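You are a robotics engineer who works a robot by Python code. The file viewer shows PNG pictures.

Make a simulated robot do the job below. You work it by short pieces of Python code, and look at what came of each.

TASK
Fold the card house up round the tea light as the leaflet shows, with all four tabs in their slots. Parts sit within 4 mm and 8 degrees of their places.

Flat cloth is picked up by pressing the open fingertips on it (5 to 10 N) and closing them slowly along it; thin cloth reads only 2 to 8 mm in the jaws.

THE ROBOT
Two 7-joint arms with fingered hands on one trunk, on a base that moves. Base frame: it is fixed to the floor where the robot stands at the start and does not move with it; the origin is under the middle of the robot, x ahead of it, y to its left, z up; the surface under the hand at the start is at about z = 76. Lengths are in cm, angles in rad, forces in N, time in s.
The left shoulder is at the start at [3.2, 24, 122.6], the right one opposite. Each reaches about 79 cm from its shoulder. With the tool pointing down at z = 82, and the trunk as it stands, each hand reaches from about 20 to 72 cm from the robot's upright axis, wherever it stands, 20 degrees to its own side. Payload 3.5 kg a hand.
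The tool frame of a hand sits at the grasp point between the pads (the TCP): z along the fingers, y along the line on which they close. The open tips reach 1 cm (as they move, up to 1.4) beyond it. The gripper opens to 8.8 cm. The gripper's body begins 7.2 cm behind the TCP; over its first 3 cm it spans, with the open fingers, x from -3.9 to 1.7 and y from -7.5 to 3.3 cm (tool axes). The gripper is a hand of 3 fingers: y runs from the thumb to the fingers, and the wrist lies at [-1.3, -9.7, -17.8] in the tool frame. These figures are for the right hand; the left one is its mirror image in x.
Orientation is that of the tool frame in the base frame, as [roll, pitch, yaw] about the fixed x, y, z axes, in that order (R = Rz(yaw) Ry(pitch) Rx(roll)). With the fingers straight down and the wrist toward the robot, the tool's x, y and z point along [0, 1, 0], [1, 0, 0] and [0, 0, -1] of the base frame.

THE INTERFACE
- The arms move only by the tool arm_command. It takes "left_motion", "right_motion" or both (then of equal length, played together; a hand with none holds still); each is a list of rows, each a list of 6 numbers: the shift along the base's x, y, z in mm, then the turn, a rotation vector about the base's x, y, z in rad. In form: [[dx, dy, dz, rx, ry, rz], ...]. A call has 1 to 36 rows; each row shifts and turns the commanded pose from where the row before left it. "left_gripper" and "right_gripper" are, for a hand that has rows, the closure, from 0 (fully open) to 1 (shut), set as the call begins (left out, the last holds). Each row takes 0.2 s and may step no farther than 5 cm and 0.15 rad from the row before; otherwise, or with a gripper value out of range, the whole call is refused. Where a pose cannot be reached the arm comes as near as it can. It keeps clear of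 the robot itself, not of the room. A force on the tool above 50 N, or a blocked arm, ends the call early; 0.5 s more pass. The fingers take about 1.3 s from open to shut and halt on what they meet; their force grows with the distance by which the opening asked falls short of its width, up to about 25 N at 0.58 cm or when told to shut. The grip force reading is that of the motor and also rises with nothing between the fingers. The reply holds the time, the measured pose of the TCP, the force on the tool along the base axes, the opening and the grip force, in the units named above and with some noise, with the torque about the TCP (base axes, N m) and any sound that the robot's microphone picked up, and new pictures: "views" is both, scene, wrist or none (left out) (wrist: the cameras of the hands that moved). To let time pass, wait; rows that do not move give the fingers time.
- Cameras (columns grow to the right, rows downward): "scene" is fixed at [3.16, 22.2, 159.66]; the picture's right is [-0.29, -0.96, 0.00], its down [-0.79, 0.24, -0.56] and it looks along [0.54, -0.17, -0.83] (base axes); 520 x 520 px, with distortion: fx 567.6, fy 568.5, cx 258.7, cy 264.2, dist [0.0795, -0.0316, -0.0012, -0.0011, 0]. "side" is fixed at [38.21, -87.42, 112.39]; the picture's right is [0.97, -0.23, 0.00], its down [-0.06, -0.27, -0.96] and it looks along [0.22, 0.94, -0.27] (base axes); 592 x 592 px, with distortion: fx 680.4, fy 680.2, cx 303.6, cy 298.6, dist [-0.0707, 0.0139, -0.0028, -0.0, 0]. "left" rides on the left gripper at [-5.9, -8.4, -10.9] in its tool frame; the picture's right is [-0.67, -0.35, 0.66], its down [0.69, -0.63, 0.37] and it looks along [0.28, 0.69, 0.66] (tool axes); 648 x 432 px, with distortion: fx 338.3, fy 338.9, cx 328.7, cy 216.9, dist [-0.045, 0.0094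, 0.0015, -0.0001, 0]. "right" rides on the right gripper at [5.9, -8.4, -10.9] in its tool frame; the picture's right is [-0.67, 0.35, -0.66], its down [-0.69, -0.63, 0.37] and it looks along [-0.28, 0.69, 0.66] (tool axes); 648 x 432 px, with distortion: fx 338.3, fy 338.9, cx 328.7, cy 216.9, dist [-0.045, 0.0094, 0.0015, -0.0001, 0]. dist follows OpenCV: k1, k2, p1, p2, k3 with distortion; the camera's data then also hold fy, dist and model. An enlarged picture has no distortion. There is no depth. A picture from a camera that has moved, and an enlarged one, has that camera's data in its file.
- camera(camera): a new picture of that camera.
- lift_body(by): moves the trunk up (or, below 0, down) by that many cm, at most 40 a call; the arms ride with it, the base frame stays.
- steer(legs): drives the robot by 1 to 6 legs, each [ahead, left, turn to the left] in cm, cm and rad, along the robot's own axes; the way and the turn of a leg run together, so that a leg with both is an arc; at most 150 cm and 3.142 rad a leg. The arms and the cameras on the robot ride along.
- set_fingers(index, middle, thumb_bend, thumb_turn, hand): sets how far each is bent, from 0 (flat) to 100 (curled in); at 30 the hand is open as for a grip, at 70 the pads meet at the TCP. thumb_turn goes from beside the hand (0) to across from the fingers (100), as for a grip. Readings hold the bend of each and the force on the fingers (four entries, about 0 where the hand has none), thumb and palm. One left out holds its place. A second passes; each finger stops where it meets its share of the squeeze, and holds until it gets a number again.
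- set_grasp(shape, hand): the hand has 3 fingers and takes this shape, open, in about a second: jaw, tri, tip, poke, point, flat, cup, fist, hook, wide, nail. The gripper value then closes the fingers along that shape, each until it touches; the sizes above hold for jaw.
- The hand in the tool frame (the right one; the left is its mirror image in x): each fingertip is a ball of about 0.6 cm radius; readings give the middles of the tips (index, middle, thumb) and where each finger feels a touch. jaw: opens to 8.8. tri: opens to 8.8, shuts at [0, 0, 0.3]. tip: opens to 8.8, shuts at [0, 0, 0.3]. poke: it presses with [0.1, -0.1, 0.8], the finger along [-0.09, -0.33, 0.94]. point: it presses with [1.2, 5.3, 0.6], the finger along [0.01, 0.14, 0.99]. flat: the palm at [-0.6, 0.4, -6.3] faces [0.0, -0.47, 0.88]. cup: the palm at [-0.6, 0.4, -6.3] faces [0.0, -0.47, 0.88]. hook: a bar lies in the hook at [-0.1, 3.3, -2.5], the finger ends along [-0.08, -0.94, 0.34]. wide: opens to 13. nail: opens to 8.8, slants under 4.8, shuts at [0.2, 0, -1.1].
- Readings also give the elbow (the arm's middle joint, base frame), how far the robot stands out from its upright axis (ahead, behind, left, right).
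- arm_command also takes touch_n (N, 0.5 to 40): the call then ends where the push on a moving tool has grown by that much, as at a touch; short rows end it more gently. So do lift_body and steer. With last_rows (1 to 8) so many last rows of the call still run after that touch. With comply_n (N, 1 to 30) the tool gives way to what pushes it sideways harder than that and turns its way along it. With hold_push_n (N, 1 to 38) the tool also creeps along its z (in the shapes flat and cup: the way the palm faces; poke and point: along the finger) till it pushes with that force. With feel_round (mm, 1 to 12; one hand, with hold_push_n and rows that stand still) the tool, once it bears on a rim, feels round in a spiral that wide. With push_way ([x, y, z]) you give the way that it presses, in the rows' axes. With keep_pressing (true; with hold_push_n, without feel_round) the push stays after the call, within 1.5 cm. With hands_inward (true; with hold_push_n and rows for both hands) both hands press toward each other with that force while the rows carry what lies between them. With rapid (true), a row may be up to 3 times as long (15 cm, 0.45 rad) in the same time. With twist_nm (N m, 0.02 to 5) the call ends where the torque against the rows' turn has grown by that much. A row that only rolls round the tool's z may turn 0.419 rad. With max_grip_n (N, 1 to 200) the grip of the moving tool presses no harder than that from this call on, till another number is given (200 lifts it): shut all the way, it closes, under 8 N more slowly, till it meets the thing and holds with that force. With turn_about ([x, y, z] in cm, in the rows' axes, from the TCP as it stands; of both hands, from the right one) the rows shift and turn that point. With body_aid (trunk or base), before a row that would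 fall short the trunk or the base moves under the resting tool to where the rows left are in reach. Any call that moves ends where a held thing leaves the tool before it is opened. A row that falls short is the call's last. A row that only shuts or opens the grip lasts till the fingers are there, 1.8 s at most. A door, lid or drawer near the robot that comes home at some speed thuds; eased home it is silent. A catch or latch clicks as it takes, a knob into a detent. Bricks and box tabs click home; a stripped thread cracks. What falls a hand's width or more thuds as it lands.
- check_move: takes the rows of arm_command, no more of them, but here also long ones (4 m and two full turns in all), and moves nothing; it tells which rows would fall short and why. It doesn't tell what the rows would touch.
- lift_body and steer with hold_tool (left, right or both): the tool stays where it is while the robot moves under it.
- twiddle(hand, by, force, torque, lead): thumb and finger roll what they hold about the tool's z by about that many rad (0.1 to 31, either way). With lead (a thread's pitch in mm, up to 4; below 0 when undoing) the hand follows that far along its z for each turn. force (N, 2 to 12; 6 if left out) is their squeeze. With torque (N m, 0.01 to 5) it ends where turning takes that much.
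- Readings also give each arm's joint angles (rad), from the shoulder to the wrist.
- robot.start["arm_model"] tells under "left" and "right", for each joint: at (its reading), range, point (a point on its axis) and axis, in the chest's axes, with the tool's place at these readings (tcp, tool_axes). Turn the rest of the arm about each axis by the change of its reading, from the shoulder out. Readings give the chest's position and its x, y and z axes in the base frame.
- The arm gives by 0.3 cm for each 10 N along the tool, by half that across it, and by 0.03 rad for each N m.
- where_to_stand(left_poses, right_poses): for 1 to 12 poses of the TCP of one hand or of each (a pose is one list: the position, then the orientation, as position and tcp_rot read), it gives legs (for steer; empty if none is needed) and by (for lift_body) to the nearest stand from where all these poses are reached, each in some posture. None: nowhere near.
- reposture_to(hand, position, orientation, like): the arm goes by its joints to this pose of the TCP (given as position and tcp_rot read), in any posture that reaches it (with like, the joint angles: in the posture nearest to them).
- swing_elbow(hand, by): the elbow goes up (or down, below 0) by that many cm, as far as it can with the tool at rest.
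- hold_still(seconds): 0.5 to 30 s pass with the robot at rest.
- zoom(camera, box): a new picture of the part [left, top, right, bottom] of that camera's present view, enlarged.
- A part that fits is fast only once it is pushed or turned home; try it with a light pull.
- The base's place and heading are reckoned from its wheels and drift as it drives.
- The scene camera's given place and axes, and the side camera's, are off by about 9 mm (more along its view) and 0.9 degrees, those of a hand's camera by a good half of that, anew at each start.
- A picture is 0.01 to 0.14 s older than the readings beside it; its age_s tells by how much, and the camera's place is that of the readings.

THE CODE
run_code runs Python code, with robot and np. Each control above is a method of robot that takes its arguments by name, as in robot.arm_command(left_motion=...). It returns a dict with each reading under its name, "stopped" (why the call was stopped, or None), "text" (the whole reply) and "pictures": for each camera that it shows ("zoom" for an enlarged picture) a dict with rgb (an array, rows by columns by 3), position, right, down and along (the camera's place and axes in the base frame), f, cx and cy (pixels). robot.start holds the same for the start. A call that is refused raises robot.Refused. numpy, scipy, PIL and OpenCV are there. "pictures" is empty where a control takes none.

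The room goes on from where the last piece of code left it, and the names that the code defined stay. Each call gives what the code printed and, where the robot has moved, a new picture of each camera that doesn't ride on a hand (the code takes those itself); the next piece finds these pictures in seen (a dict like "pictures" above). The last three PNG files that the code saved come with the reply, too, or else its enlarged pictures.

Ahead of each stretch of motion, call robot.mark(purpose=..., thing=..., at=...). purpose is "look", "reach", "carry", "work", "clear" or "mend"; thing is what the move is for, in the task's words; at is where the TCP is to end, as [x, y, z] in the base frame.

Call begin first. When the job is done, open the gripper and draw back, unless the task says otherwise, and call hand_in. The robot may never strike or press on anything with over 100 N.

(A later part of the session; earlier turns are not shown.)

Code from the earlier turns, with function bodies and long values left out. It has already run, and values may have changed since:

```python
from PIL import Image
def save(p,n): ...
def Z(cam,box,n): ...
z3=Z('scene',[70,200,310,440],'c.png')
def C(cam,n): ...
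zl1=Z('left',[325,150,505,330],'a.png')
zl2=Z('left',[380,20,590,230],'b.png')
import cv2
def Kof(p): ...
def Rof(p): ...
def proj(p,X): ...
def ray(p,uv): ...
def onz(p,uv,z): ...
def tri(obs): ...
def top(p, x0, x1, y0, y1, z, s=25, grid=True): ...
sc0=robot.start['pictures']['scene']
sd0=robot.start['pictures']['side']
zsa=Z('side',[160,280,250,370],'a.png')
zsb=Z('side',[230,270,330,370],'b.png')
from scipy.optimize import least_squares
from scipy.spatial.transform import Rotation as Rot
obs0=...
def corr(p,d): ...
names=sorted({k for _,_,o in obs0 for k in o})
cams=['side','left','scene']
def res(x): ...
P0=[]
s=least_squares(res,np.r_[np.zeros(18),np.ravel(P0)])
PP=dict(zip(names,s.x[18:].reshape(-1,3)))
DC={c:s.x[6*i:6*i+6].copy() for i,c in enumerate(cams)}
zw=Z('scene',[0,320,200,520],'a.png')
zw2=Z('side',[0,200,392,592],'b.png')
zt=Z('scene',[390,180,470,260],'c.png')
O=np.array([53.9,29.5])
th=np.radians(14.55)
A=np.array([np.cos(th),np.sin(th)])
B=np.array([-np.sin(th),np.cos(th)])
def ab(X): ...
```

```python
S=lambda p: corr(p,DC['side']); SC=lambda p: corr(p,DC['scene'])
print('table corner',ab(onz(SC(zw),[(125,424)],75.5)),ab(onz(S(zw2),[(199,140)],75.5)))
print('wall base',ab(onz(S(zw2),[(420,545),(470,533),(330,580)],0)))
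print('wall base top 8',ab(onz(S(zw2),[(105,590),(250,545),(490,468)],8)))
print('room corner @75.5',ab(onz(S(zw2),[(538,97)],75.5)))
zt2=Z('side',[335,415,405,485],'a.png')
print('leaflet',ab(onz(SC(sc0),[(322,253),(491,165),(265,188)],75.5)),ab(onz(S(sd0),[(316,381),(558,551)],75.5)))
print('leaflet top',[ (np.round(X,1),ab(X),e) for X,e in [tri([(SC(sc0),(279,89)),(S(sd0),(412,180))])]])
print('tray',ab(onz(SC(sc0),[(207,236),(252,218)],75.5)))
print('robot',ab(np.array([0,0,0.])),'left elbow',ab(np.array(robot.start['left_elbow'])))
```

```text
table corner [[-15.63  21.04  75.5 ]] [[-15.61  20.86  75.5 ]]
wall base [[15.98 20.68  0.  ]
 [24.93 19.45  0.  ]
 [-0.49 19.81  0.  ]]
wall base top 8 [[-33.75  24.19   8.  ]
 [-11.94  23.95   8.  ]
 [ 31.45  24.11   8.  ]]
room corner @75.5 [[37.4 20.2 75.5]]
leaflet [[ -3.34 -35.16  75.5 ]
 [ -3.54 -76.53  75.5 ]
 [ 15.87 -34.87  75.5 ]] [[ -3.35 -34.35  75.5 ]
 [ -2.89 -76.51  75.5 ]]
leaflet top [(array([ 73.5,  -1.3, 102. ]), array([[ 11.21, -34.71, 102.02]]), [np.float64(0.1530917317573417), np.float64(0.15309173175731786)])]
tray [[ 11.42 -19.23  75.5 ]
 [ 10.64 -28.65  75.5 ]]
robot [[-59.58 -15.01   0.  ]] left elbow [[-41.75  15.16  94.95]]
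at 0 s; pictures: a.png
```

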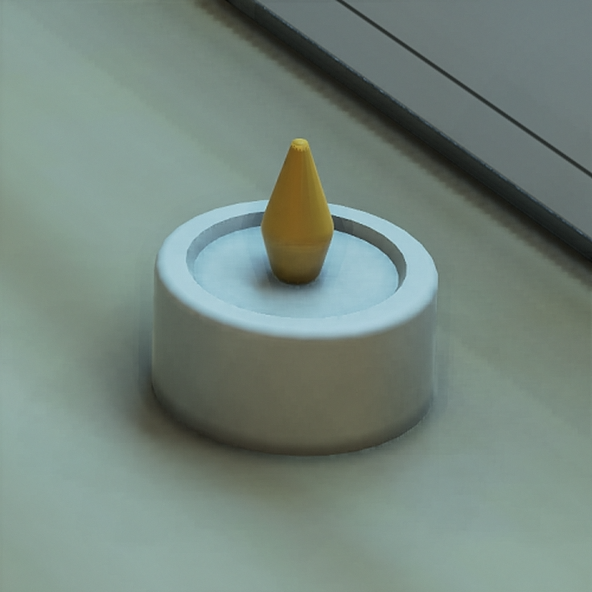

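```python
AM=robot.start['arm_model']
def fk(h,q):
    m=AM[h]; R=np.eye(3); t=np.zeros(3); pts=[];axs=[]
    for i in range(7):
        p=R@np.array(m['point'][i])+t; a=R@np.array(m['axis'][i]); a/=np.linalg.norm(a)
        pts.append(p);axs.append(a)
        Ri=Rot.from_rotvec(a*(q[i]-m['at'][i])).as_matrix()
        R=Ri@R; t=Ri@(t-p)+p
    return R@np.array(m['tcp'])+t, R@np.array(m['tool_axes']).T, np.array(pts),np.array(axs)
st=robot.start
Rc=np.array(st['chest axes']).T; pc=np.array(st['chest position'])
for h in ['left','right']:
    p,R,pts,_=fk(h,st[h+'_joint angles']); print(h,Rc@p+pc,st[h+'_position'],Rc@pts[3]+pc,st[h+'_elbow'],Rc@pts[1]+pc)
print(robot.check_move(left_motion=[[100,0,-100,0,0,-0.2]]))
print('base edge',onz(SC(sc0),[(330,505),(350,480),(400,455),(500,431)],25))
print('bellows',[onz(S(sd0),[(15,490)],z) for z in (70,75,80,85)])
```

```text
left [37.59264392 27.91166279 98.769875  ] [37.71, 27.92, 98.48] [ 9.72972648 33.7628785  94.72074499] [9.68, 33.69, 94.95] [  3.26270267  24.05991061 122.63141203]
right [ 54.95176395 -13.25147414 102.59238589] [55.14, -13.27, 102.24] [ 31.12637817 -37.61780912 130.04185311] [31.23, -37.65, 129.98] [  5.011881   -23.35940936 124.61178464]
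{'stopped': None, 'text': 'every row is in reach\nleft fingertips at the last pose, as now bent (base frame): [[52.4, 26.4, 88.5], [52.7, 27.8, 88.4], [42.8, 28.9, 88.6]]', 'every row is in reach': '', 'left fingertips at the last pose, as now bent (base frame)': [[52.4, 26.4, 88.5], [52.7, 27.8, 88.4], [42.8, 28.9, 88.6]], 'pictures': {}}
base edge [[ 28.01593905   0.74095269  25.        ]
 [ 31.57483546  -5.50342609  25.        ]
 [ 33.32640711 -18.66884345  25.        ]
 [ 31.6743294  -43.41355991  25.        ]]
bellows [array([[ 21.3031953 , -14.98659423,  70.        ]]), array([[ 23.28743758, -23.55458377,  75.        ]]), array([[ 25.27167987, -32.1225733 ,  80.        ]]), array([[ 27.25592215, -40.69056283,  85.        ]])]
at 0 s; pictures: scene, side
```

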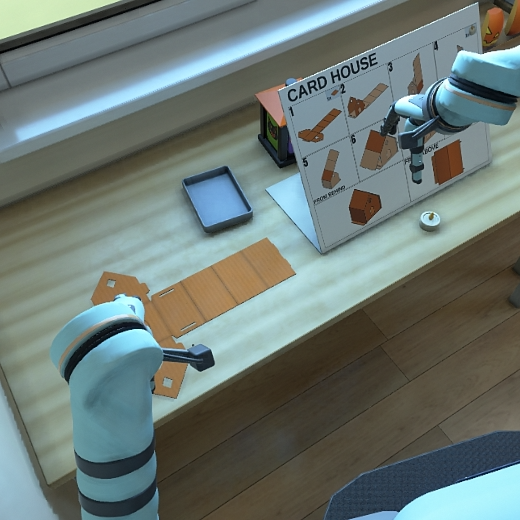

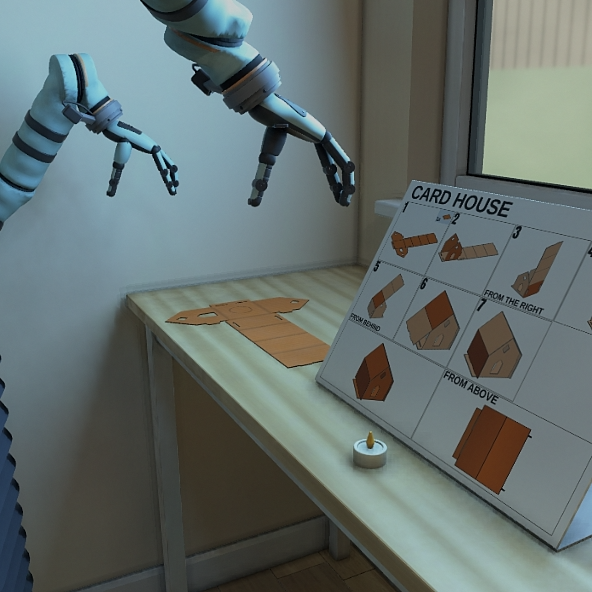

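```python
ZT=75.5
A3=np.r_[A,0];B3=np.r_[B,0];Z3=np.array([0,0,1.])
def W(a,b,h): return np.r_[O+a*A+b*B,ZT+h]
def Rt(yaw=0,lean=0,roll=0):
    # yaw (deg, ccw) from 'wrist toward the robot'; lean>0: wrist sinks toward its side (thumb lower); roll>0: top of the hand toward tool +x
    R0=np.c_[B3,A3,-Z3]
    return Rot.from_rotvec(Z3*np.radians(yaw)).as_matrix()@R0@Rot.from_euler('x',-lean,degrees=True).as_matrix()@Rot.from_euler('y',-roll,degrees=True).as_matrix()
print(ab((W(0,0,0)+Rt(0,20,0)@np.array([0,0,-10.]))), ab((W(0,0,0)+Rt(0,0,20)@np.array([0,0,-10.]))))
def chest(sa,sb,hd,dz=0):
    Rz=Rot.from_rotvec(Z3*(th+np.radians(hd))).as_matrix()
    return Rz@Rc, np.r_[O+sa*A+sb*B,0]+Rz@np.array([-0.5,-0.4,122.76+dz])
def ik(h,P,R,ch,q0,elb=None,w=0.02):
    Rch,pch=ch; Pl=Rch.T@(P-pch); Rl=Rch.T@R
    rg=np.array(AM[h]['range'])
    def f(q):
        p,Rr,pts,_=fk(h,q)
        r=list(p-Pl)+list(20*Rot.from_matrix(Rr@Rl.T).as_rotvec())
        r+=list(0.02*(q-q0))
        if elb is not None: r+=list(w*(Rch@pts[3]+pch-elb))
        return r
    s_=least_squares(f,np.clip(q0,rg[:,0]+.03,rg[:,1]-.03),bounds=(rg[:,0]+.02,rg[:,1]-.02))
    p,Rr,pts,_=fk(h,s_.x)
    return s_.x,np.linalg.norm(s_.fun[:6]),pts@Rch.T+pch
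posesL={'backtip':(W(11.5,1,-0.3),Rt(-20)),'backup':(W(-1,1,8),Rt(-20)),'fronttip':(W(-11.5,-1,-0.3),Rt(-20)),'frontup':(W(1,0,8),Rt(-20)),'hold':(W(-3,6,1),Rt(-40,0,0)),'pushwall':(W(0,9,3),Rt(-70,0,0))}
posesR={'hold':(W(0,-9,0.5),Rt(80,15)),'strip':(W(0,-26,0),Rt(90)),'tea':(W(-9,-57.5,1),Rt(0)),'place':(W(0,0,1.3),Rt(-60,5)),'roof':(W(0,-3,9),Rt(80,20))}
for stand in [(-44,-17,0,0),(-42,-17,15,0),(-42,-17,25,-8),(-40,-18,30,-8)]:
    ch=chest(*stand); print('stand',stand)
    for h,ps in [('left',posesL),('right',posesR)]:
        for k,(P,R) in ps.items():
            q,e,pts=ik(h,P,R,ch,np.array(st[h+'_joint angles']))
            print(' ',h,k,round(e,2),np.round(q,2),'elbow',ab(pts[3])[0],'sh',ab(pts[1])[0][:2])
```

```text
[[-3.42 -0.   84.9 ]] [[-0.    3.42 84.9 ]]
stand (-44, -17, 0, 0)
  left backtip 0.0 [ 0.49  0.26 -0.27  1.18  0.7  -1.02  0.18] elbow [-24.78  12.26  97.18] sh [-39.83   6.55]
  left backup 0.0 [ 0.13  0.33 -0.25  1.96  0.76 -1.51  0.49] elbow [-35.65  15.46  94.11] sh [-40.53   6.61]
  left fronttip 0.0 [-0.16  0.42 -0.48  2.01  0.43 -1.14  0.54] elbow [-45.13  17.63  94.78] sh [-41.1    6.61]
  left frontup 0.0 [ 0.2   0.31 -0.26  1.89  0.75 -1.5   0.5 ] elbow [-33.57  14.83  94.34] sh [-40.4    6.61]
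  left hold 0.0 [ 0.04  0.26 -0.01  1.73  1.06 -1.39 -0.29] elbow [-38.3   14.37  93.48] sh [-40.7    6.62]
  left pushwall 0.0 [ 0.3   0.21  0.25  1.45  1.42 -1.94 -0.72] elbow [-30.27  12.98  94.82] sh [-40.19   6.59]
  right hold 0.0 [ 1.24  0.27 -1.94  1.08 -2.68 -0.22 -2.15] elbow [-11.58 -40.8  110.65] sh [-38.83 -41.07]
  right strip 0.0 [ 1.42  0.51 -2.26  1.26 -2.78 -0.4  -2.  ] elbow [ -9.82 -46.78 117.36] sh [-38.72 -40.97]
  right tea 0.0 [-0.22  0.9  -0.22  1.84 -2.84  0.82 -2.91] elbow [-45.24 -64.59 103.63] sh [-41.22 -41.45]
  right place 6.48 [ 1.25 -0.38 -1.65  0.58 -2.84  1.74 -1.23] elbow [-19.24 -22.86 109.66] sh [-38.81 -41.06]
  right roof 0.0 [ 1.37  0.28 -1.84  1.25 -2.64 -0.09 -2.17] elbow [ -9.98 -39.8  114.76] sh [-38.74 -40.99]
stand (-42, -17, 15, 0)
  left backtip 0.0 [ 0.7   0.06 -0.41  0.9   0.7  -0.93  0.04] elbow [-24.72  10.16  99.68] sh [-43.71   6.85]
  left backup 0.0 [ 0.3   0.21 -0.43  1.81  0.76 -1.5   0.41] elbow [-36.35  13.6   94.33] sh [-44.43   6.77]
  left fronttip 0.0 [ 0.    0.34 -0.63  1.9   0.5  -1.18  0.42] elbow [-46.56  14.85  93.55] sh [-45.     6.65]
  left frontup 0.0 [ 0.36  0.18 -0.45  1.73  0.74 -1.48  0.42] elbow [-34.35  13.01  94.83] sh [-44.31   6.79]
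  left hold 0.0 [ 0.23  0.18 -0.21  1.58  1.04 -1.41 -0.34] elbow [-38.33  13.01  93.71] sh [-44.57   6.75]
  left pushwall 0.0 [ 0.49  0.11  0.04  1.25  1.35 -1.88 -0.79] elbow [-30.24  12.67  96.53] sh [-44.07   6.83]
  right hold 0.0 [ 0.95  0.66 -1.61  1.49 -2.84  0.11 -2.41] elbow [ -5.83 -45.53 107.84] sh [-31.02 -39.13]
  right strip 0.0 [ 1.24  0.93 -2.12  1.64 -2.77 -0.11 -2.31] elbow [ -3.36 -50.13 117.69] sh [-30.77 -38.9 ]
  right tea 0.0 [-0.7   0.78  0.09  1.96 -2.84  0.66 -2.85] elbow [-43.96 -63.54 107.1 ] sh [-33.81 -39.99]
  right place 1.96 [ 1.21 -0.38 -1.63  0.35 -2.84  1.9  -1.28] elbow [-16.88 -16.62 108.78] sh [-30.79 -38.93]
  right roof 0.0 [ 1.06  0.65 -1.54  1.64 -2.84  0.26 -2.38] elbow [ -3.9  -43.77 110.71] sh [-30.9  -39.04]
stand (-42, -17, 25, -8)
  left backtip 0.0 [ 0.85 -0.06 -0.42  0.93  0.75 -1.14  0.09] elbow [-25.58   9.43  94.68] sh [-47.6    6.23]
  left backup 0.0 [ 0.5   0.07 -0.46  1.81  0.91 -1.8   0.5 ] elbow [-34.57  11.72  88.36] sh [-48.15   6.11]
  left fronttip 0.0 [ 0.16  0.23 -0.66  2.03  0.7  -1.54  0.46] elbow [-46.3   12.62  85.24] sh [-48.78   5.89]
  left frontup 0.0 [ 0.56  0.04 -0.46  1.72  0.89 -1.75  0.49] elbow [-32.86  11.21  89.19] sh [-48.05   6.14]
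  left hold 0.0 [ 0.41  0.08 -0.26  1.64  1.12 -1.71 -0.16] elbow [-37.41  11.94  87.14] sh [-48.33   6.06]
  left pushwall 0.0 [ 0.68 -0.   -0.    1.25  1.43 -2.12 -0.58] elbow [-29.67  11.94  91.49] sh [-47.85   6.19]
  right hold 0.0 [ 0.83  1.   -1.39  1.91 -2.84  0.37 -2.52] elbow [ -2.16 -48.7  103.42] sh [-27.46 -37.  ]
  right strip 0.0 [ 1.34  1.32 -2.15  2.01 -2.78  0.01 -2.37] elbow [ -1.17 -52.1  116.75] sh [-27.1  -36.55]
  right tea 5.88 [ 1.44  2.4  -2.55  2.2  -2.84  0.28 -1.89] elbow [-28.36 -65.55 124.38] sh [-27.08 -36.47]
  right place 0.0 [ 1.5  -0.   -1.85  0.96 -2.43  2.1  -1.06] elbow [ -6.63 -15.58 108.42] sh [-27.08 -36.43]
  right roof 0.0 [ 1.01  0.97 -1.37  2.01 -2.84  0.5  -2.42] elbow [  0.31 -45.51 106.59] sh [-27.28 -36.82]
stand (-40, -18, 30, -8)
  left backtip 0.0 [ 0.85 -0.11 -0.44  0.93  0.77 -1.15  0.05] elbow [-25.72   8.33  94.62] sh [-47.6    4.65]
  left backup 0.0 [ 0.5   0.04 -0.49  1.81  0.93 -1.81  0.46] elbow [-34.83  10.34  88.28] sh [-48.15   4.49]
  left fronttip 0.0 [ 0.15  0.22 -0.68  2.03  0.73 -1.55  0.4 ] elbow [-46.85  10.74  85.15] sh [-48.76   4.21]
  left frontup 0.0 [ 0.56  0.01 -0.5   1.72  0.91 -1.76  0.45] elbow [-33.12   9.9   89.1 ] sh [-48.05   4.52]
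  left hold 0.0 [ 0.41  0.05 -0.29  1.62  1.14 -1.73 -0.2 ] elbow [-37.3   10.37  87.19] sh [-48.3    4.42]
  left pushwall 0.0 [ 0.7  -0.04 -0.03  1.23  1.44 -2.15 -0.61] elbow [-29.42  10.79  91.8 ] sh [-47.82   4.6 ]
  right hold 0.0 [ 0.54  1.   -1.1   2.02 -2.84  0.54 -2.74] elbow [ -1.64 -50.29  99.58] sh [-24.13 -36.99]
  right strip 0.0 [ 1.11  1.46 -1.95  2.14 -2.84  0.14 -2.44] elbow [  1.08 -53.93 115.49] sh [-23.55 -36.37]
  right tea 6.89 [ 1.35  2.55 -2.55  2.26 -2.84  0.26 -1.93] elbow [-26.75 -64.58 125.81] sh [-23.45 -36.17]
  right place 0.0 [ 1.49  0.08 -1.84  1.09 -2.41  2.13 -0.95] elbow [ -2.99 -15.06 108.81] sh [-23.44 -36.06]
  right roof 0.0 [ 0.7   0.95 -1.06  2.12 -2.84  0.71 -2.69] elbow [  1.08 -46.63 101.09] sh [-23.91 -36.8 ]
at 0 s; pictures: none, as the robot has not moved
```

```python
X,e=tri([(S(zt2),(300,140)),(SC(zt),(278,209))]);print('flame tip',X,ab(X),e)
X,e=tri([(S(zt2),(297,262)),(SC(zt),(264,249))]);print('top centre',X,ab(X),e)
def family(h,P,R,ch,n=40,seed=0):
    rng=np.random.default_rng(seed); rg=np.array(AM[h]['range']); out=[]
    for i in range(n):
        q0=rng.uniform(rg[:,0],rg[:,1]); q0[0]=rng.uniform(-0.3,1.8);q0[1]=rng.uniform(0,1.3);q0[2]=rng.uniform(-2,0.5)
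        q,e,pts=ik(h,P,R,ch,q0)
        if e<0.1: out.append((q,ab(pts[3])[0]))
    out.sort(key=lambda t:(np.sign(t[0][5]),t[1][2]))
    return out
ch=chest(-43,-17,20,-6)
for k,(P,R) in {'hold':(W(-2,-9,0.5),Rt(65,15)),'strip':(W(0,-26,0),Rt(90)),'tea':(W(-9,-57.5,1),Rt(-20)),'place':(W(0,0,1.3),Rt(-60,5))}.items():
    print(k)
    for q,e in family('right',P,R,ch,16): print('  ',np.round(q,2),e)
```

```text
flame tip [ 59.62682349 -26.69163732  78.98120636] [[ -8.57 -55.83  78.98]] [np.float64(0.05637803685938847), np.float64(0.05637803685936683)]
top centre [ 59.62068391 -26.68783528  77.26109374] [[ -8.58 -55.82  77.26]] [np.float64(0.039221798068188145), np.float64(0.039221798068186785)]
hold
   [ 0.19  0.42 -0.58  1.88  0.75 -0.95  0.15] [-21.76 -46.64  89.02]
   [ 0.52  0.74 -1.05  1.89  0.48 -0.72  0.77] [-11.72 -49.94  96.24]
   [ 0.74  0.83 -1.34  1.9   0.26 -0.66  1.18] [ -7.29 -49.09 100.76]
   [ 0.77  0.84 -1.38  1.9   0.23 -0.66  1.24] [ -6.76 -48.86 101.37]
   [ 0.9   0.85 -1.54  1.9   0.11 -0.66  1.47] [ -4.77 -47.64 103.87]
   [ 1.09  0.84 -1.77  1.9  -0.04 -0.69  1.81] [ -2.46 -45.2  107.34]
   [ 1.17  0.82 -1.88  1.9  -0.1  -0.71  1.95] [ -1.63 -43.84 108.86]
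   [ 1.21  0.8  -1.92  1.9  -0.13 -0.73  2.02] [ -1.28 -43.13 109.57]
   [ 0.98  0.85 -1.63  1.9   2.84  0.67 -1.88] [ -3.76 -46.75 105.29]
strip
   [ 0.12  0.67 -0.27  1.84  1.57 -1.46 -0.45] [-20.79 -54.1   92.78]
   [ 0.66  1.21 -1.21  1.86  1.68 -0.59 -0.51] [ -9.51 -58.08 107.72]
   [ 1.33  1.16 -2.12  1.86  2.84 -0.07 -1.65] [ -3.05 -51.72 116.74]
   [ 1.37  1.15 -2.17  1.86 -2.84 -0.07 -2.23] [ -2.71 -51.06 117.24]
   [ 1.43  1.11 -2.26  1.85 -2.18 -0.11 -2.83] [ -2.17 -49.91 118.01]
   [ 1.46  1.09 -2.3   1.85 -2.   -0.14 -2.98] [ -1.88 -49.23 118.43]
   [ 0.33  1.03 -0.71  1.85 -2.03  0.97  2.16] [-14.55 -58.46 100.84]
   [ 1.48 -0.38  2.35  1.85  1.69  2.07 -0.26] [-12.72 -15.1  107.63]
   [ 0.68  1.21 -1.23  1.86 -1.76  0.58  2.34] [ -9.32 -58.01 107.96]
   [ 1.09  1.23 -1.79  1.86 -1.43  0.24  2.35] [ -5.22 -54.87 113.68]
   [ 1.14  1.22 -1.85  1.86 -1.36  0.21  2.32] [ -4.81 -54.37 114.26]
   [ 1.31  1.17 -2.08  1.86 -0.63  0.08  1.74] [ -3.27 -52.1  116.43]
   [ 1.36  1.15 -2.16  1.86  0.16  0.07  0.99] [ -2.77 -51.19 117.14]
tea
   [ 0.08  1.8  -1.36  2.25 -0.03 -1.07  2.83] [-20.03 -66.53 120.72]
   [ 0.26  1.8  -1.56  2.25 -0.05 -1.08  2.86] [-19.44 -66.27 120.85]
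   [ 0.32  1.8  -1.62  2.25 -0.05 -1.08  2.87] [-19.25 -66.18 120.9 ]
   [ 0.32  1.8  -1.63  2.25 -0.05 -1.08  2.88] [-19.22 -66.17 120.9 ]
   [ 0.39  1.8  -1.71  2.25 -0.06 -1.08  2.89] [-19.   -66.06 120.95]
   [ 0.41  1.8  -1.73  2.25 -0.06 -1.09  2.89] [-18.93 -66.03 120.96]
   [ 0.76 -0.23  2.11  2.24  2.68  1.87  1.28] [-17.35 -26.74  92.3 ]
   [-0.91  1.35 -0.07  2.2   2.84  0.95 -1.55] [-33.13 -69.32 114.73]
   [-0.91  1.35 -0.07  2.2   2.84  0.95 -1.55] [-33.13 -69.32 114.73]
   [-0.13  1.79 -1.12  2.24  2.56  1.06 -0.92] [-20.82 -66.87 120.52]
   [ 0.44  1.8  -1.75  2.25  2.49  1.09 -0.83] [-18.85 -65.99 120.98]
place
   [ 0.96 -0.38 -0.49  0.61  1.84  2.44 -1.91] [-17.86 -16.68  99.83]
   [ 0.96 -0.38 -0.49  0.61  1.84  2.44 -1.91] [-17.86 -16.68  99.83]
   [ 1.07 -0.27 -0.91  0.62  2.34  2.47 -1.77] [-15.15 -17.36 101.13]
   [ 1.6  -0.29 -2.33  0.62 -1.8   1.79 -1.11] [-13.74 -13.37 110.17]
   [ 1.63 -0.33 -2.46  0.61 -1.62  1.73 -1.1 ] [-14.4  -12.8  110.63]
   [ 1.65 -0.35 -2.55  0.61 -1.5   1.69 -1.1 ] [-14.86 -12.45 110.87]
   [ 1.65 -0.35 -2.55  0.61 -1.5   1.69 -1.1 ] [-14.86 -12.45 110.87]
at 0 s; pictures: none, as the robot has not moved
```

```python
last=robot.start
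def pose(h,r=None):
    r=r or last
    return np.array(r[h+'_position'],float),Rot.from_euler('xyz',r[h+'_tcp_rot']).as_matrix()
def to_now(P,R,stand):
    # a pose planned for 'stand', as the same arm pose with the base where it is now
    x,y,hd=last['robot x, y, heading']
    Rz=Rot.from_rotvec(Z3*(hd-th-np.radians(stand[2]))).as_matrix()
    return Rz@(P-np.r_[O+stand[0]*A+stand[1]*B,0])+np.array([x,y,0]),Rz@R
def longrows(P0,R0,seq):
    rows=[]
    for P,R in seq:
        rows.append(list((P-P0)*10)+list(Rot.from_matrix(R@R0.T).as_rotvec())); P0,R0=P,R
    return [[float(v) for v in r] for r in rows]
S1=(-44,-20,0); S2=(-43,-19,25)
seqR=[to_now(W(-4,-16,18),Rt(55,10),S1),to_now(W(-2,-9,0.5),Rt(65,15),S1),to_now(W(0,-26,0),Rt(90),S1),to_now(W(0,-8,22),Rt(90,30),S1),to_now(W(-9,-56,8),Rt(0),S1),to_now(W(-9,-56,1),Rt(0),S1)]
print(robot.check_move(right_motion=longrows(*pose('right'),seqR))['text'])
seqL=[to_now(W(11.5,1,8),Rt(-20),S1),to_now(W(11.5,1,0),Rt(-20),S1),to_now(W(0,1,8),Rt(-20),S1),to_now(W(-11.5,-1,0),Rt(-20),S1),to_now(W(-3,6,1),Rt(-40),S1)]
print(robot.check_move(left_motion=longrows(*pose('left'),seqL))['text'])
ch=chest(*S1); q=np.array(st['right_joint angles'])
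for P,R in [(W(-4,-16,18),Rt(55,10)),(W(-2,-9,0.5),Rt(65,15)),(W(0,-26,0),Rt(90)),(W(0,-8,22),Rt(90,30)),(W(-9,-56,8),Rt(0))]:
    q,e,pts=ik('right',P,R,ch,q); print(np.round(q,2),round(e,2),ab(pts[3]))
```

```text
right hand would fall short: row 5, 6 (row 5: joint 5, 7 at its end (1 is at the shoulder); short by 9.3 cm and 0.314 rad; another posture of the arm reaches the last pose; with body_aid the robot looks for a place from which the rows are in reach)
right fingertips at the last pose, as now bent (base frame): [[39.6, -34.9, 76.5], [39.7, -36.3, 76.4], [29.7, -35.5, 76.6]]
every row is in reach
left fingertips at the last pose, as now bent (base frame): [[44.0, 23.1, 76.5], [45.0, 24.1, 76.4], [36.7, 29.8, 76.6]]
[ 1.16  0.67 -1.39  2.01 -2.84  0.97 -2.51] 0.0 [[-12.58 -55.35 113.85]]
[ 0.96  0.28 -1.54  1.25 -2.78  0.3  -2.57] 0.0 [[-15.55 -45.83 104.43]]
[ 1.43  0.43 -2.27  1.24 -2.75 -0.38 -1.98] 0.0 [[ -9.49 -47.47 117.18]]
[ 1.55  0.52 -1.79  1.49 -2.64 -0.34 -2.01] 0.0 [[ -8.77 -47.99 122.51]]
[-0.2   1.06 -0.23  2.1  -2.84  1.01 -2.77] 1.18 [[-43.72 -70.48 107.48]]
at 0 s; pictures: scene, side
```

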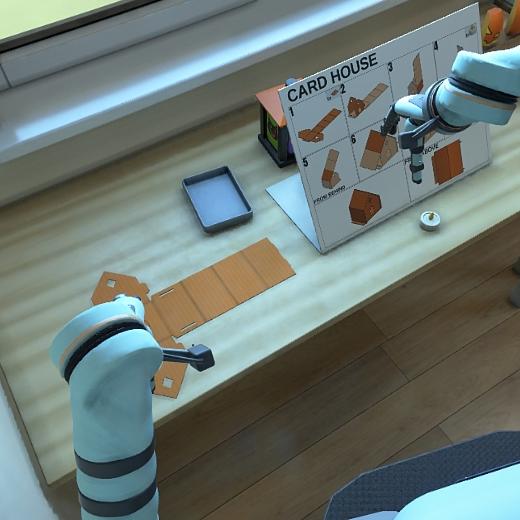

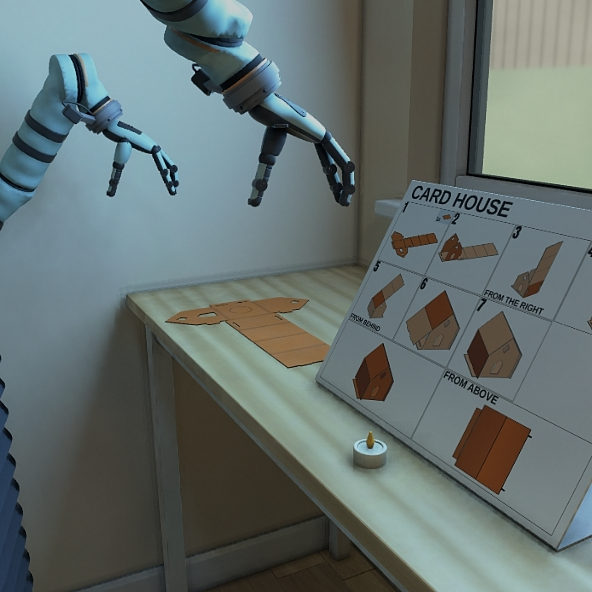

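```python
from scipy.spatial.transform import Slerp
def upd(r):
    global last
    if 'left_position' in r: last=r
    return r
def path_rows(P0,R0,seq,step=3.0,ang=0.12,n=None):
    rows=[]
    for w in seq:
        P,R=w[0],w[1]; stp=w[2] if len(w)>2 else step
        rv=Rot.from_matrix(R@R0.T).as_rotvec(); d=P-P0
        k=max(1,int(np.ceil(max(np.linalg.norm(d)/stp,np.linalg.norm(rv)/ang)-1e-6)))
        if n: k=max(k,n)
        rows+=[[float(v) for v in np.r_[d*10/k,rv/k]]]*k; P0,R0=P,R
    return rows
def show(r=None,hs=('left','right')):
    r=r or last
    print('t',r['t'],'stopped:',r.get('stopped'), [ (k,r[k]) for k in r if 'sound' in k or 'hear' in k])
    for h in hs:
        P,R=pose(h,r); F=np.array(r[h+'_wrist_force'])
        tips=np.array(r[h+'_fingertips'])@R.T+P
        t=ab(tips); t[:,2]-=ZT
        print(' ',h,'tcp',np.round(ab(P)[0]-[0,0,ZT],2),'F(a,b,z)',np.round([F@A3,F@B3,F[2]],1),'open',r[h+'_opening'],'ff',r[h+'_finger forces'],'elbow',ab(np.array(r[h+'_elbow']))[0],'q',np.round(r[h+'_joint angles'],2))
        print('    tips',np.round(t,2).tolist(),'bend',r[h+'_bend'])
def go(h,seq,step=3.0,ang=0.12,grip=None,**kw):
    rows=path_rows(*pose(h),seq,step,ang)
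    assert len(rows)<=36,len(rows)
    a={h+'_motion':rows}
    if grip is not None: a[h+'_gripper']=grip
    return upd(robot.arm_command(**a,**kw))
P,R=to_now(W(-4,-16,18),Rt(55,10),S1)
robot.mark(purpose='reach',thing='card house',at=[float(v) for v in P])
upd(robot.set_grasp(shape='point',hand='right'))
upd(robot.set_grasp(shape='nail',hand='left'))
r=go('right',[(P,R)],step=2.5,ang=0.11); show(); print(r['text'])
zh1=Z('side',[80,100,200,220],'a.png')
```

```text
t 6.0 stopped: None []
  left tcp [-16.08   2.56  22.95] F(a,b,z) [-0.6  0.5  0.3] open 8.79 ff [0.1, 0.0, 0.0, 0.1, 0.0, 0.0] elbow [-41.75  15.16  94.95] q [ 0.18  0.32  0.14  2.43  1.27 -2.43  1.13]
    tips [[-11.36, 1.41, 22.74], [-16.15, 3.42, 26.84], [-20.88, 3.85, 22.74]] bend [31.0, 93.0, 30.0, 97.0]
  right tcp [-20.23 -20.41  18.18] F(a,b,z) [-0.9  0.6  0.8] open 8.03 ff [0.1, 0.0, 0.0, 0.0, 0.1, 0.0] elbow [-36.85 -56.49 116.71] q [ 1.28  0.69 -1.51  2.03 -2.87  0.92 -2.34]
    tips [[-16.88, -16.23, 19.06], [-20.84, -21.95, 22.89], [-19.5, -17.87, 20.75]] bend [29.0, 100.0, 100.0, 88.0]
t: 6.0
left_position: [37.69, 27.94, 98.45]
left_tcp_rot: [-3.14, -0.001, 1.572]
left_wrist_force: [-0.7, 0.3, 0.3]
left_torque: [-0.06, 0.01, -0.02]
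left_opening: 8.79
left_grasp_force: 0.0
left_shape: nail
left_bend: [31.0, 93.0, 30.0, 97.0]
left_finger forces: [0.1, 0.0, 0.0, 0.1, 0.0, 0.0]
left_fingertips: [[0.06, 4.86, 0.2], [0.82, -0.29, -3.89], [0.05, -4.97, 0.22]]
left_joint angles: [0.18, 0.325, 0.14, 2.429, 1.269, -2.428, 1.129]
left_elbow: [9.68, 33.69, 94.95]
right_position: [39.45, 4.66, 93.68]
right_tcp_rot: [2.964, 0.004, 2.532]
right_wrist_force: [-1.0, 0.4, 0.8]
right_torque: [-0.02, 0.02, -0.06]
right_opening: 8.03
right_grasp_force: 0.0
right_shape: point
right_bend: [29.0, 100.0, 100.0, 88.0]
right_finger forces: [0.1, 0.0, 0.0, 0.0, 0.1, 0.0]
right_fingertips: [[1.0, 5.33, 0.06], [-0.79, -0.61, -4.89], [1.45, 2.63, -2.15]]
right_joint angles: [1.278, 0.688, -1.51, 2.033, -2.873, 0.92, -2.339]
right_elbow: [32.42, -34.44, 116.71]
right joints allow a turn about the tool's z of: [0.0, -0.524]
trunk travel left (down, up): [-30.3, 15.2]
robot x, y, heading: [-0.33, 0.48, 0.003]
stands out: [43.4, 23.0, 40.0, 40.7]
chest position: [-0.84, 0.08, 122.74]
chest axes: [[0.9979, 0.0, -0.0647], [0.0, 1.0, -0.0004], [0.0647, 0.0004, 0.9979]]
at 6 s; pictures: scene, side, a.png
```

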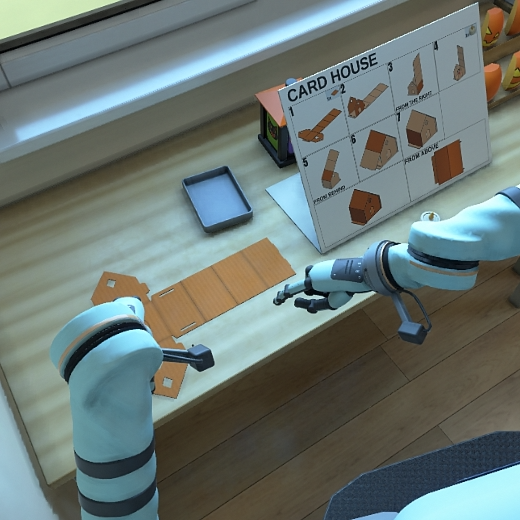

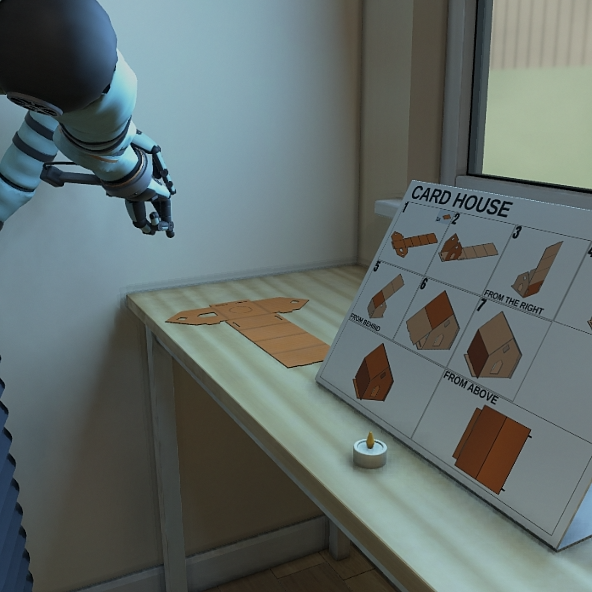

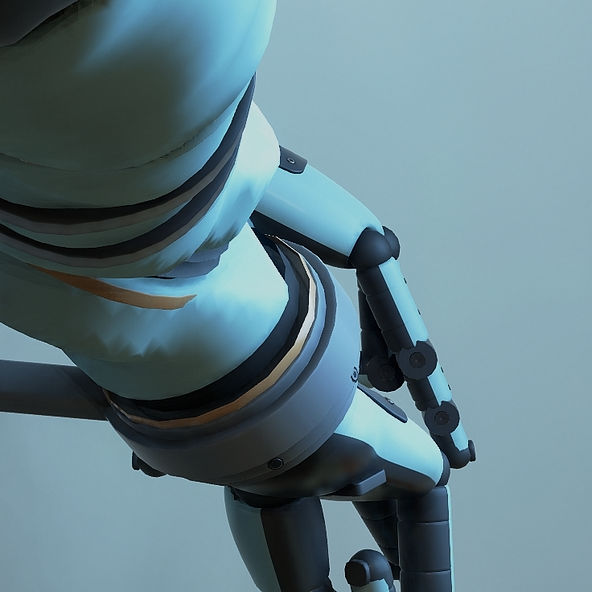

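```python
z=Z('scene',[395,15,495,115],'a.png')
z=Z('side',[430,380,560,510],'b.png')
pr1=C('right','c.png')
```

```text
at 6 s; pictures: a.png, b.png, c.png
```

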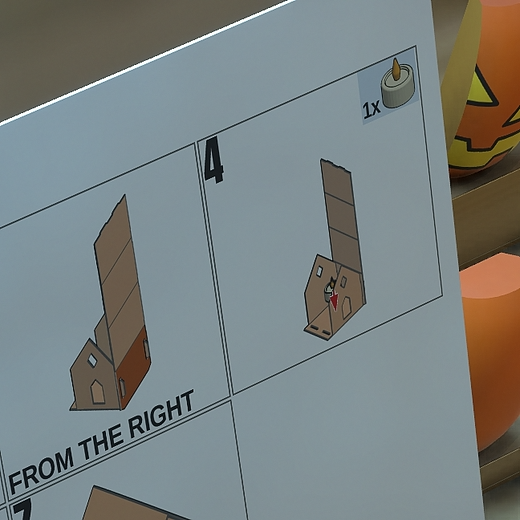

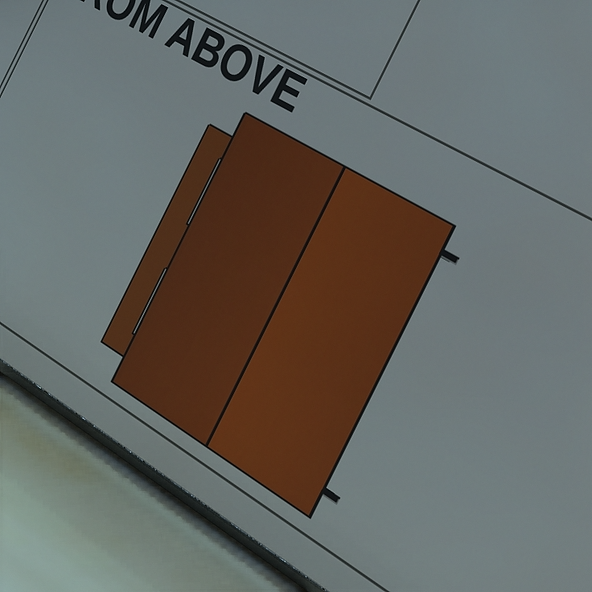

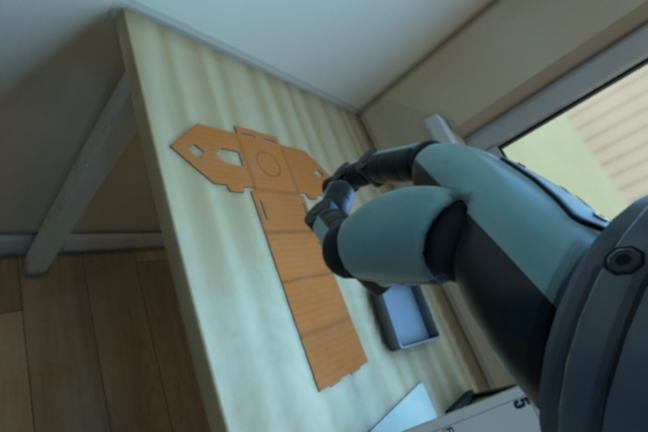

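```python
L=lambda p: corr(p,DC['left']); RR=lambda p: corr(p,DC['right'])
def topab(p,a0,a1,b0,b1,h,s=60,grid=1):
    aa=np.arange(a1,a0,-1/s); bb=np.arange(b1,b0,-1/s)
    AA,BB=np.meshgrid(aa,bb,indexing='ij')
    X=np.c_[O+AA.ravel()[:,None]*A+BB.ravel()[:,None]*B,np.full(AA.size,ZT+h)]
    uv=proj(p,X).astype('float32')
    im=cv2.remap(np.asarray(p['rgb']).astype('uint8'),uv[:,0].reshape(AA.shape),uv[:,1].reshape(AA.shape),cv2.INTER_CUBIC)
    if grid:
        for x in range(int(np.ceil(a0)),int(a1)+1):
            if x%grid==0:
                r=int(round((a1-x)*s)); cv2.line(im,(0,r),(12,r),(255,0,0),1); cv2.putText(im,str(x),(14,r+4),0,0.4,(255,0,0),1)
        for y in range(int(np.ceil(b0)),int(b1)+1):
            if y%grid==0:
                c=int(round((b1-y)*s)); cv2.line(im,(c,0),(c,12),(255,0,0),1); cv2.putText(im,str(y),(c-8,24),0,0.4,(255,0,0),1)
    return im
zA=Z('left',[345,195,470,295],'d.png'); zB=Z('left',[370,140,490,255],'d.png'); zC=Z('left',[475,20,585,100],'d.png')
Image.fromarray(topab(L(zA),-8,6,-6,7,0.19,s=70)).save('a.png')
Image.fromarray(topab(L(zB),-10,10,-11,-2,0.19,s=60)).save('b.png')
Image.fromarray(topab(L(zC),-6,6,-30,-21,0.19,s=70)).save('c.png')
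```

```text
at 6 s; pictures: a.png, b.png, c.png
```

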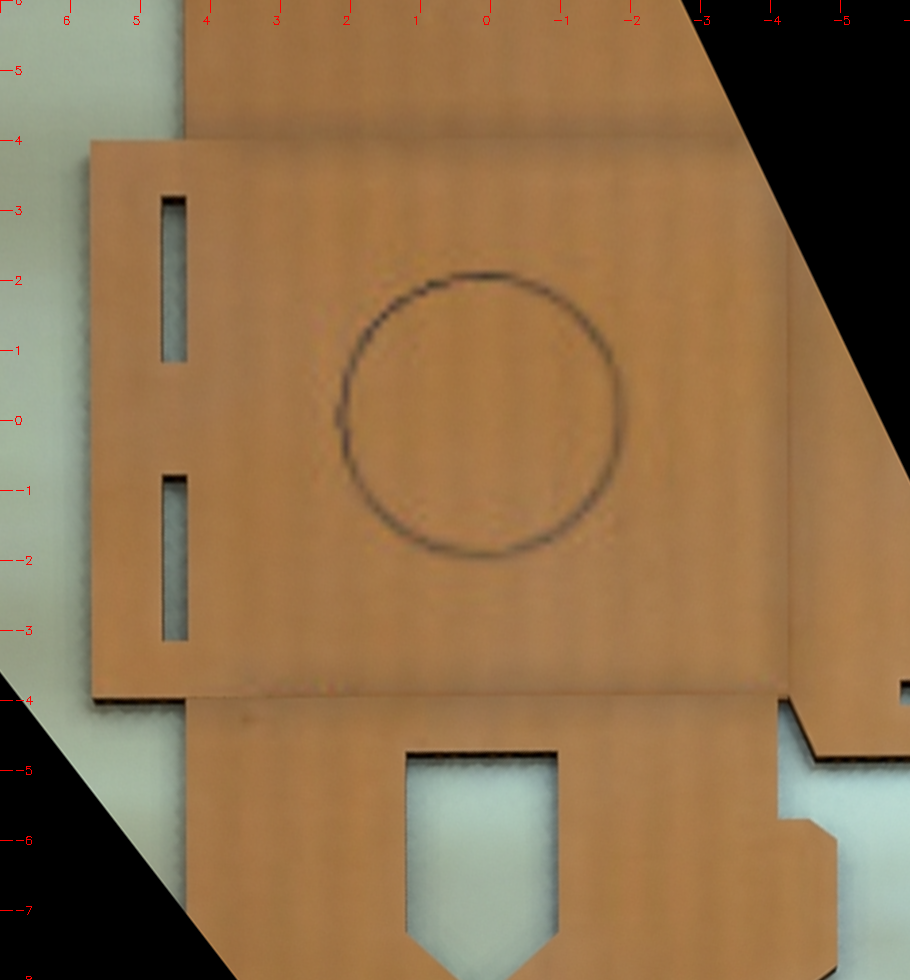

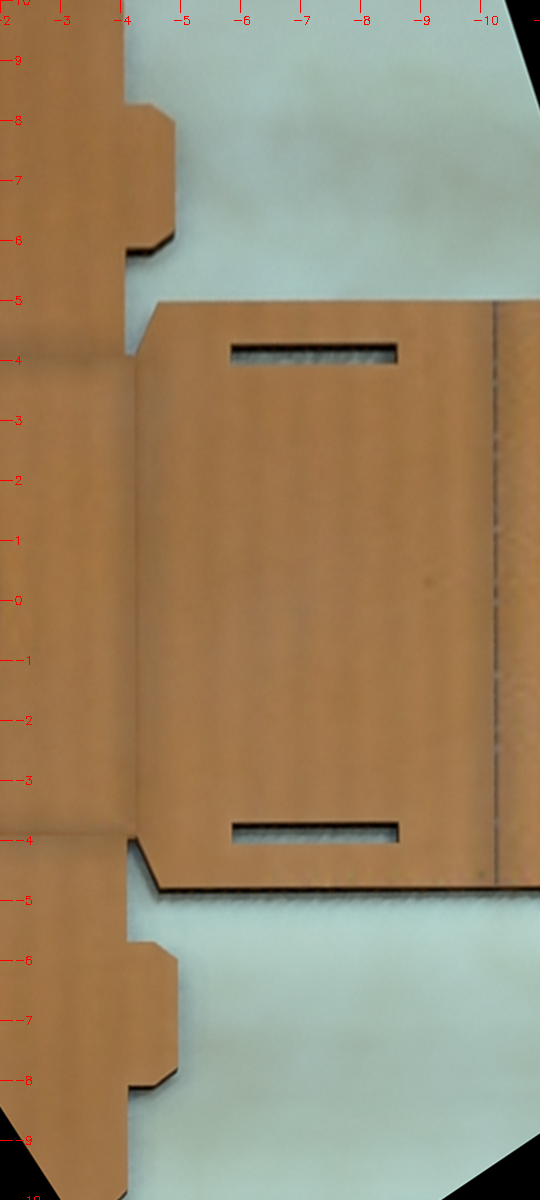

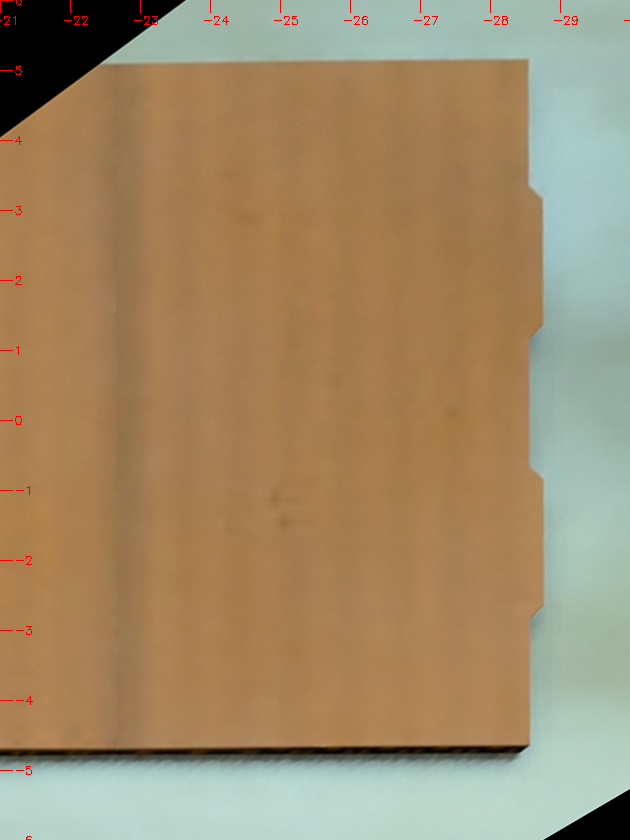

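```python
O=O+0.04*A+0.10*B; th=np.radians(14.98)
def setframe(O_,th_):
    global O,th,A,B,A3,B3
    O=np.array(O_,float); th=th_; A=np.array([np.cos(th),np.sin(th)]);B=np.array([-np.sin(th),np.cos(th)]); A3=np.r_[A,0];B3=np.r_[B,0]
setframe(O,th); TH=0.19
rect=lambda x0,x1,y0,y1:[(x0,y0),(x1,y0),(x1,y1),(x0,y1)]
GAB=[(0,4.21),(5.96,4.21),(10.15,0),(5.96,-4.21),(4.18,-4.21),(4.18,-4.63),(3.88,-5.04),(2.08,-5.04),(1.78,-4.63),(1.78,-4.21),(0,-4.21)]
WIN=[(6.2,0),(7.22,0.84),(8.24,0),(7.22,-0.84)]
DOOR=[(0.8,1.09),(3.38,1.09),(4.27,0),(3.38,-1.09),(0.8,-1.09)]
PAN={'floor':[rect(-3.98,3.98,-4.36,5.6),rect(.81,3.18,4.23,4.59),rect(-3.18,-.81,4.23,4.59)],
 'back':[GAB,WIN],'front':[GAB,WIN,DOOR],
 'wall':[[(0,-3.98),(0.4,-4.88),(6,-4.88),(6,4.88),(0.4,4.88),(0,3.98)],rect(1.58,4.37,3.8,4.16),rect(1.58,4.37,-4.16,-3.8)],
 'r1':[rect(0,6.2,-4.88,4.88)],'r2':[rect(0,6.2,-4.88,4.88)],
 'w2':[[(0,-4.88),(5.88,-4.88),(5.88,-3.1),(6.08,-2.9),(6.08,-1.1),(5.88,-.9),(5.88,.9),(6.08,1.1),(6.08,2.9),(5.88,3.1),(5.88,4.88),(0,4.88)]]}
KEYS=['da','db','dz','yaw','tilta','tiltb','back','front','wall','r1','r2','w2']
card={k:0.0 for k in KEYS}
def frames(c):
    # origin, u, v, n (inner face) of each panel's mid-plane, in the base frame
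    M=np.c_[A3,B3,Z3]@Rot.from_euler('xyz',[c['tilta'],c['tiltb'],c['yaw']],degrees=True).as_matrix()
    o=W(c['da'],c['db'],TH/2+c['dz']); a,b,z=M.T; F={'floor':(o,a,b,z)}
    for k,sg in (('back',1),('front',-1)):
        t=np.radians(c[k]); F[k]=(o+sg*3.98*a, sg*a*np.cos(t)+z*np.sin(t), b, -sg*a*np.sin(t)+z*np.cos(t))
    p=o-4.36*b; t=0
    for k,l in (('wall',6.0),('r1',6.2),('r2',6.2),('w2',5.88)):
        t+=np.radians(c[k]); u=-b*np.cos(t)+z*np.sin(t); F[k]=(p,u,a,b*np.sin(t)+z*np.cos(t)); p=p+l*u
    return F
def pp(F,k,u,v,n=0):
    o,U,V,N=F[k]; return o+np.multiply.outer(u,U)+np.multiply.outer(v,V)+np.multiply.outer(n,N)
SAM=[]
for k,polys in PAN.items():
    for poly in polys:
        for i in range(len(poly)):
            p0,p1=np.array(poly[i],float),np.array(poly[(i+1)%len(poly)],float); l=np.linalg.norm(p1-p0)
            if l<0.5: continue
            m=max(2,int(l/0.3))
            for t in (np.arange(m)+.5)/m:
                for n in (-TH/2,TH/2): SAM.append((k,*(p0+(p1-p0)*t),n,*((p1-p0)/l)))
SK=np.array([s_[0] for s_ in SAM]); SV=np.array([s_[1:] for s_ in SAM])
def sampts(c,off=0):
    F=frames(c); X=np.zeros((len(SV),3))
    for k in PAN:
        m=SK==k; X[m]=pp(F,k,SV[m,0]+off*SV[m,3],SV[m,1]+off*SV[m,4],SV[m,2])
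    return X
def render(p,c):
    H,Wd=p['rgb'].shape[:2]; F=frames(c); M=np.zeros((H,Wd),'uint8')
    for k,polys in PAN.items():
        for n in np.linspace(-TH/2,TH/2,5):
            m=np.zeros((H,Wd),'uint8')
            for j,poly in enumerate(polys):
                q=np.array(poly,float); X=pp(F,k,q[:,0],q[:,1],np.full(len(q),n))
                if np.min((X-p['position'])@np.asarray(p['along']))<1: continue
                cv2.fillPoly(m,[np.round(np.clip(proj(p,X),-2e4,2e4)*16).astype('int32')],255 if j==0 else 0,shift=4)
            M|=m
    return M
def score(p):
    im=cv2.GaussianBlur(np.asarray(p['rgb']).astype('float32'),(0,0),0.7)
    return (im[...,0]-im[...,1])/(im[...,0]+im[...,1]+8), im.mean(2)
def samp(im,uv): 
    uv=np.asarray(uv,'float32'); sh=uv.shape[:-1]; uv=uv.reshape(-1,1,2) if uv.ndim==2 else uv
    return cv2.remap(im,uv[...,0],uv[...,1],cv2.INTER_LINEAR,borderMode=cv2.BORDER_REPLICATE).reshape(sh)
def match(p,c,rng,only=None,thr=0.075,dark=55):
    M=render(p,c).astype('float32'); sc,br=score(p); H,Wd=M.shape
    uv=proj(p,sampts(c)); t=proj(p,sampts(c,0.05))-uv; t/=np.linalg.norm(t,axis=1,keepdims=True)+1e-9
    nn=np.c_[-t[:,1],t[:,0]]; mi,mo=samp(M,uv-2*nn),samp(M,uv+2*nn)
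    fl=mo>mi; nn[fl]*=-1
    ok=(np.abs(mi-mo)>200)&(samp(M,uv+1.3*nn)<140)&(samp(M,uv+4*nn)<50)&(uv[:,0]>4)&(uv[:,0]<Wd-5)&(uv[:,1]>4)&(uv[:,1]<H-5)
    if only: ok&=np.isin(SK,only)
    idx=np.where(ok)[0]; ds=np.arange(-rng,rng+.01,0.5); out=[]
    if len(idx)==0: return idx,np.zeros((0,2)),np.zeros((0,2))
    G=uv[idx,None,:]+ds[None,:,None]*nn[idx,None,:]; v=samp(sc,G)-thr
    keep=[];tg=[]
    for j,i in enumerate(idx):
        cr=np.where((v[j,:-1]>0)&(v[j,1:]<=0))[0]
        if len(cr)==0: continue
        d=ds[cr]+0.5*v[j,cr]/(v[j,cr]-v[j,cr+1]); d=d[np.argmin(np.abs(d))]; q=uv[i]+d*nn[i]
        if samp(br,(q+4*nn[i])[None])[0]<dark: continue
        keep.append(i);tg.append(q)
    keep=np.array(keep,int); return keep,np.array(tg).reshape(-1,2),nn[keep]
def overlay(p,c,n=None,scale=1):
    im=np.asarray(p['rgb']).astype('uint8').copy()
    if scale!=1: im=cv2.resize(im,None,fx=scale,fy=scale,interpolation=cv2.INTER_CUBIC)
    F=frames(c)
    for k,polys in PAN.items():
        for poly in polys:
            q=np.array(poly,float); X=pp(F,k,q[:,0],q[:,1],np.zeros(len(q)))
            if np.min((X-p['position'])@np.asarray(p['along']))<1: continue
            cv2.polylines(im,[np.round(np.clip((proj(p,X)+.5)*scale-.5,-2e4,2e4)*16).astype('int32')],True,(0,0,255),1,cv2.LINE_AA,shift=4)
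    if n: Image.fromarray(im).save(n)
    return im
def fitcam(ps,d0,c,rngs=(30,15,6,4),sp=0.4,sr=0.007,only=None):
    d=np.array(d0,float)
    for rg in rngs:
        ms=[match(corr(p,d),c,rg,only) for p in ps]; X=sampts(c)
        def f(x): return np.concatenate([np.sum((proj(corr(p,x),X[i])-tg)*nn,1) for p,(i,tg,nn) in zip(ps,ms)]+[(x[:3]-d0[:3])/sp,(x[3:]-d0[3:])/sr])
        s_=least_squares(f,d,loss='cauchy',f_scale=max(0.7,rg/5)); d=s_.x
    print('n',[len(m[0]) for m in ms],'med',np.round(np.median(np.abs(s_.fun)),2),np.round(d,4)); return d
zr1=Z('right',[160,110,340,230],'d.png'); zr2=Z('right',[230,220,470,400],'d.png')
DC['right']=fitcam([zr1,zr2],np.zeros(6),card)
overlay(RR(zr1),card,'a.png'); overlay(RR(zr2),card,'b.png')
print(fitcam([zl1,zl2,zA,zB],DC['left'],card,rngs=(8,4)),DC['left'])
overlay(L(zl1),card,'c.png',scale=1.5)
```

```text
n [284, 143] med 0.58 [-4.8400e-02  1.0071e+00 -3.9370e-01 -1.3000e-03 -4.0000e-03  2.0000e-04]
n [482, 311, 244, 223] med 0.47 [ 0.3381 -0.1021 -0.3279  0.0027  0.0039  0.0041]
[ 0.33805341 -0.10206212 -0.32785552  0.00267542  0.00389056  0.00411762] [ 0.04789324 -0.06740528 -0.18979729  0.00189237 -0.00232975  0.0028511 ]
at 6 s; pictures: a.png, b.png, c.png
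```

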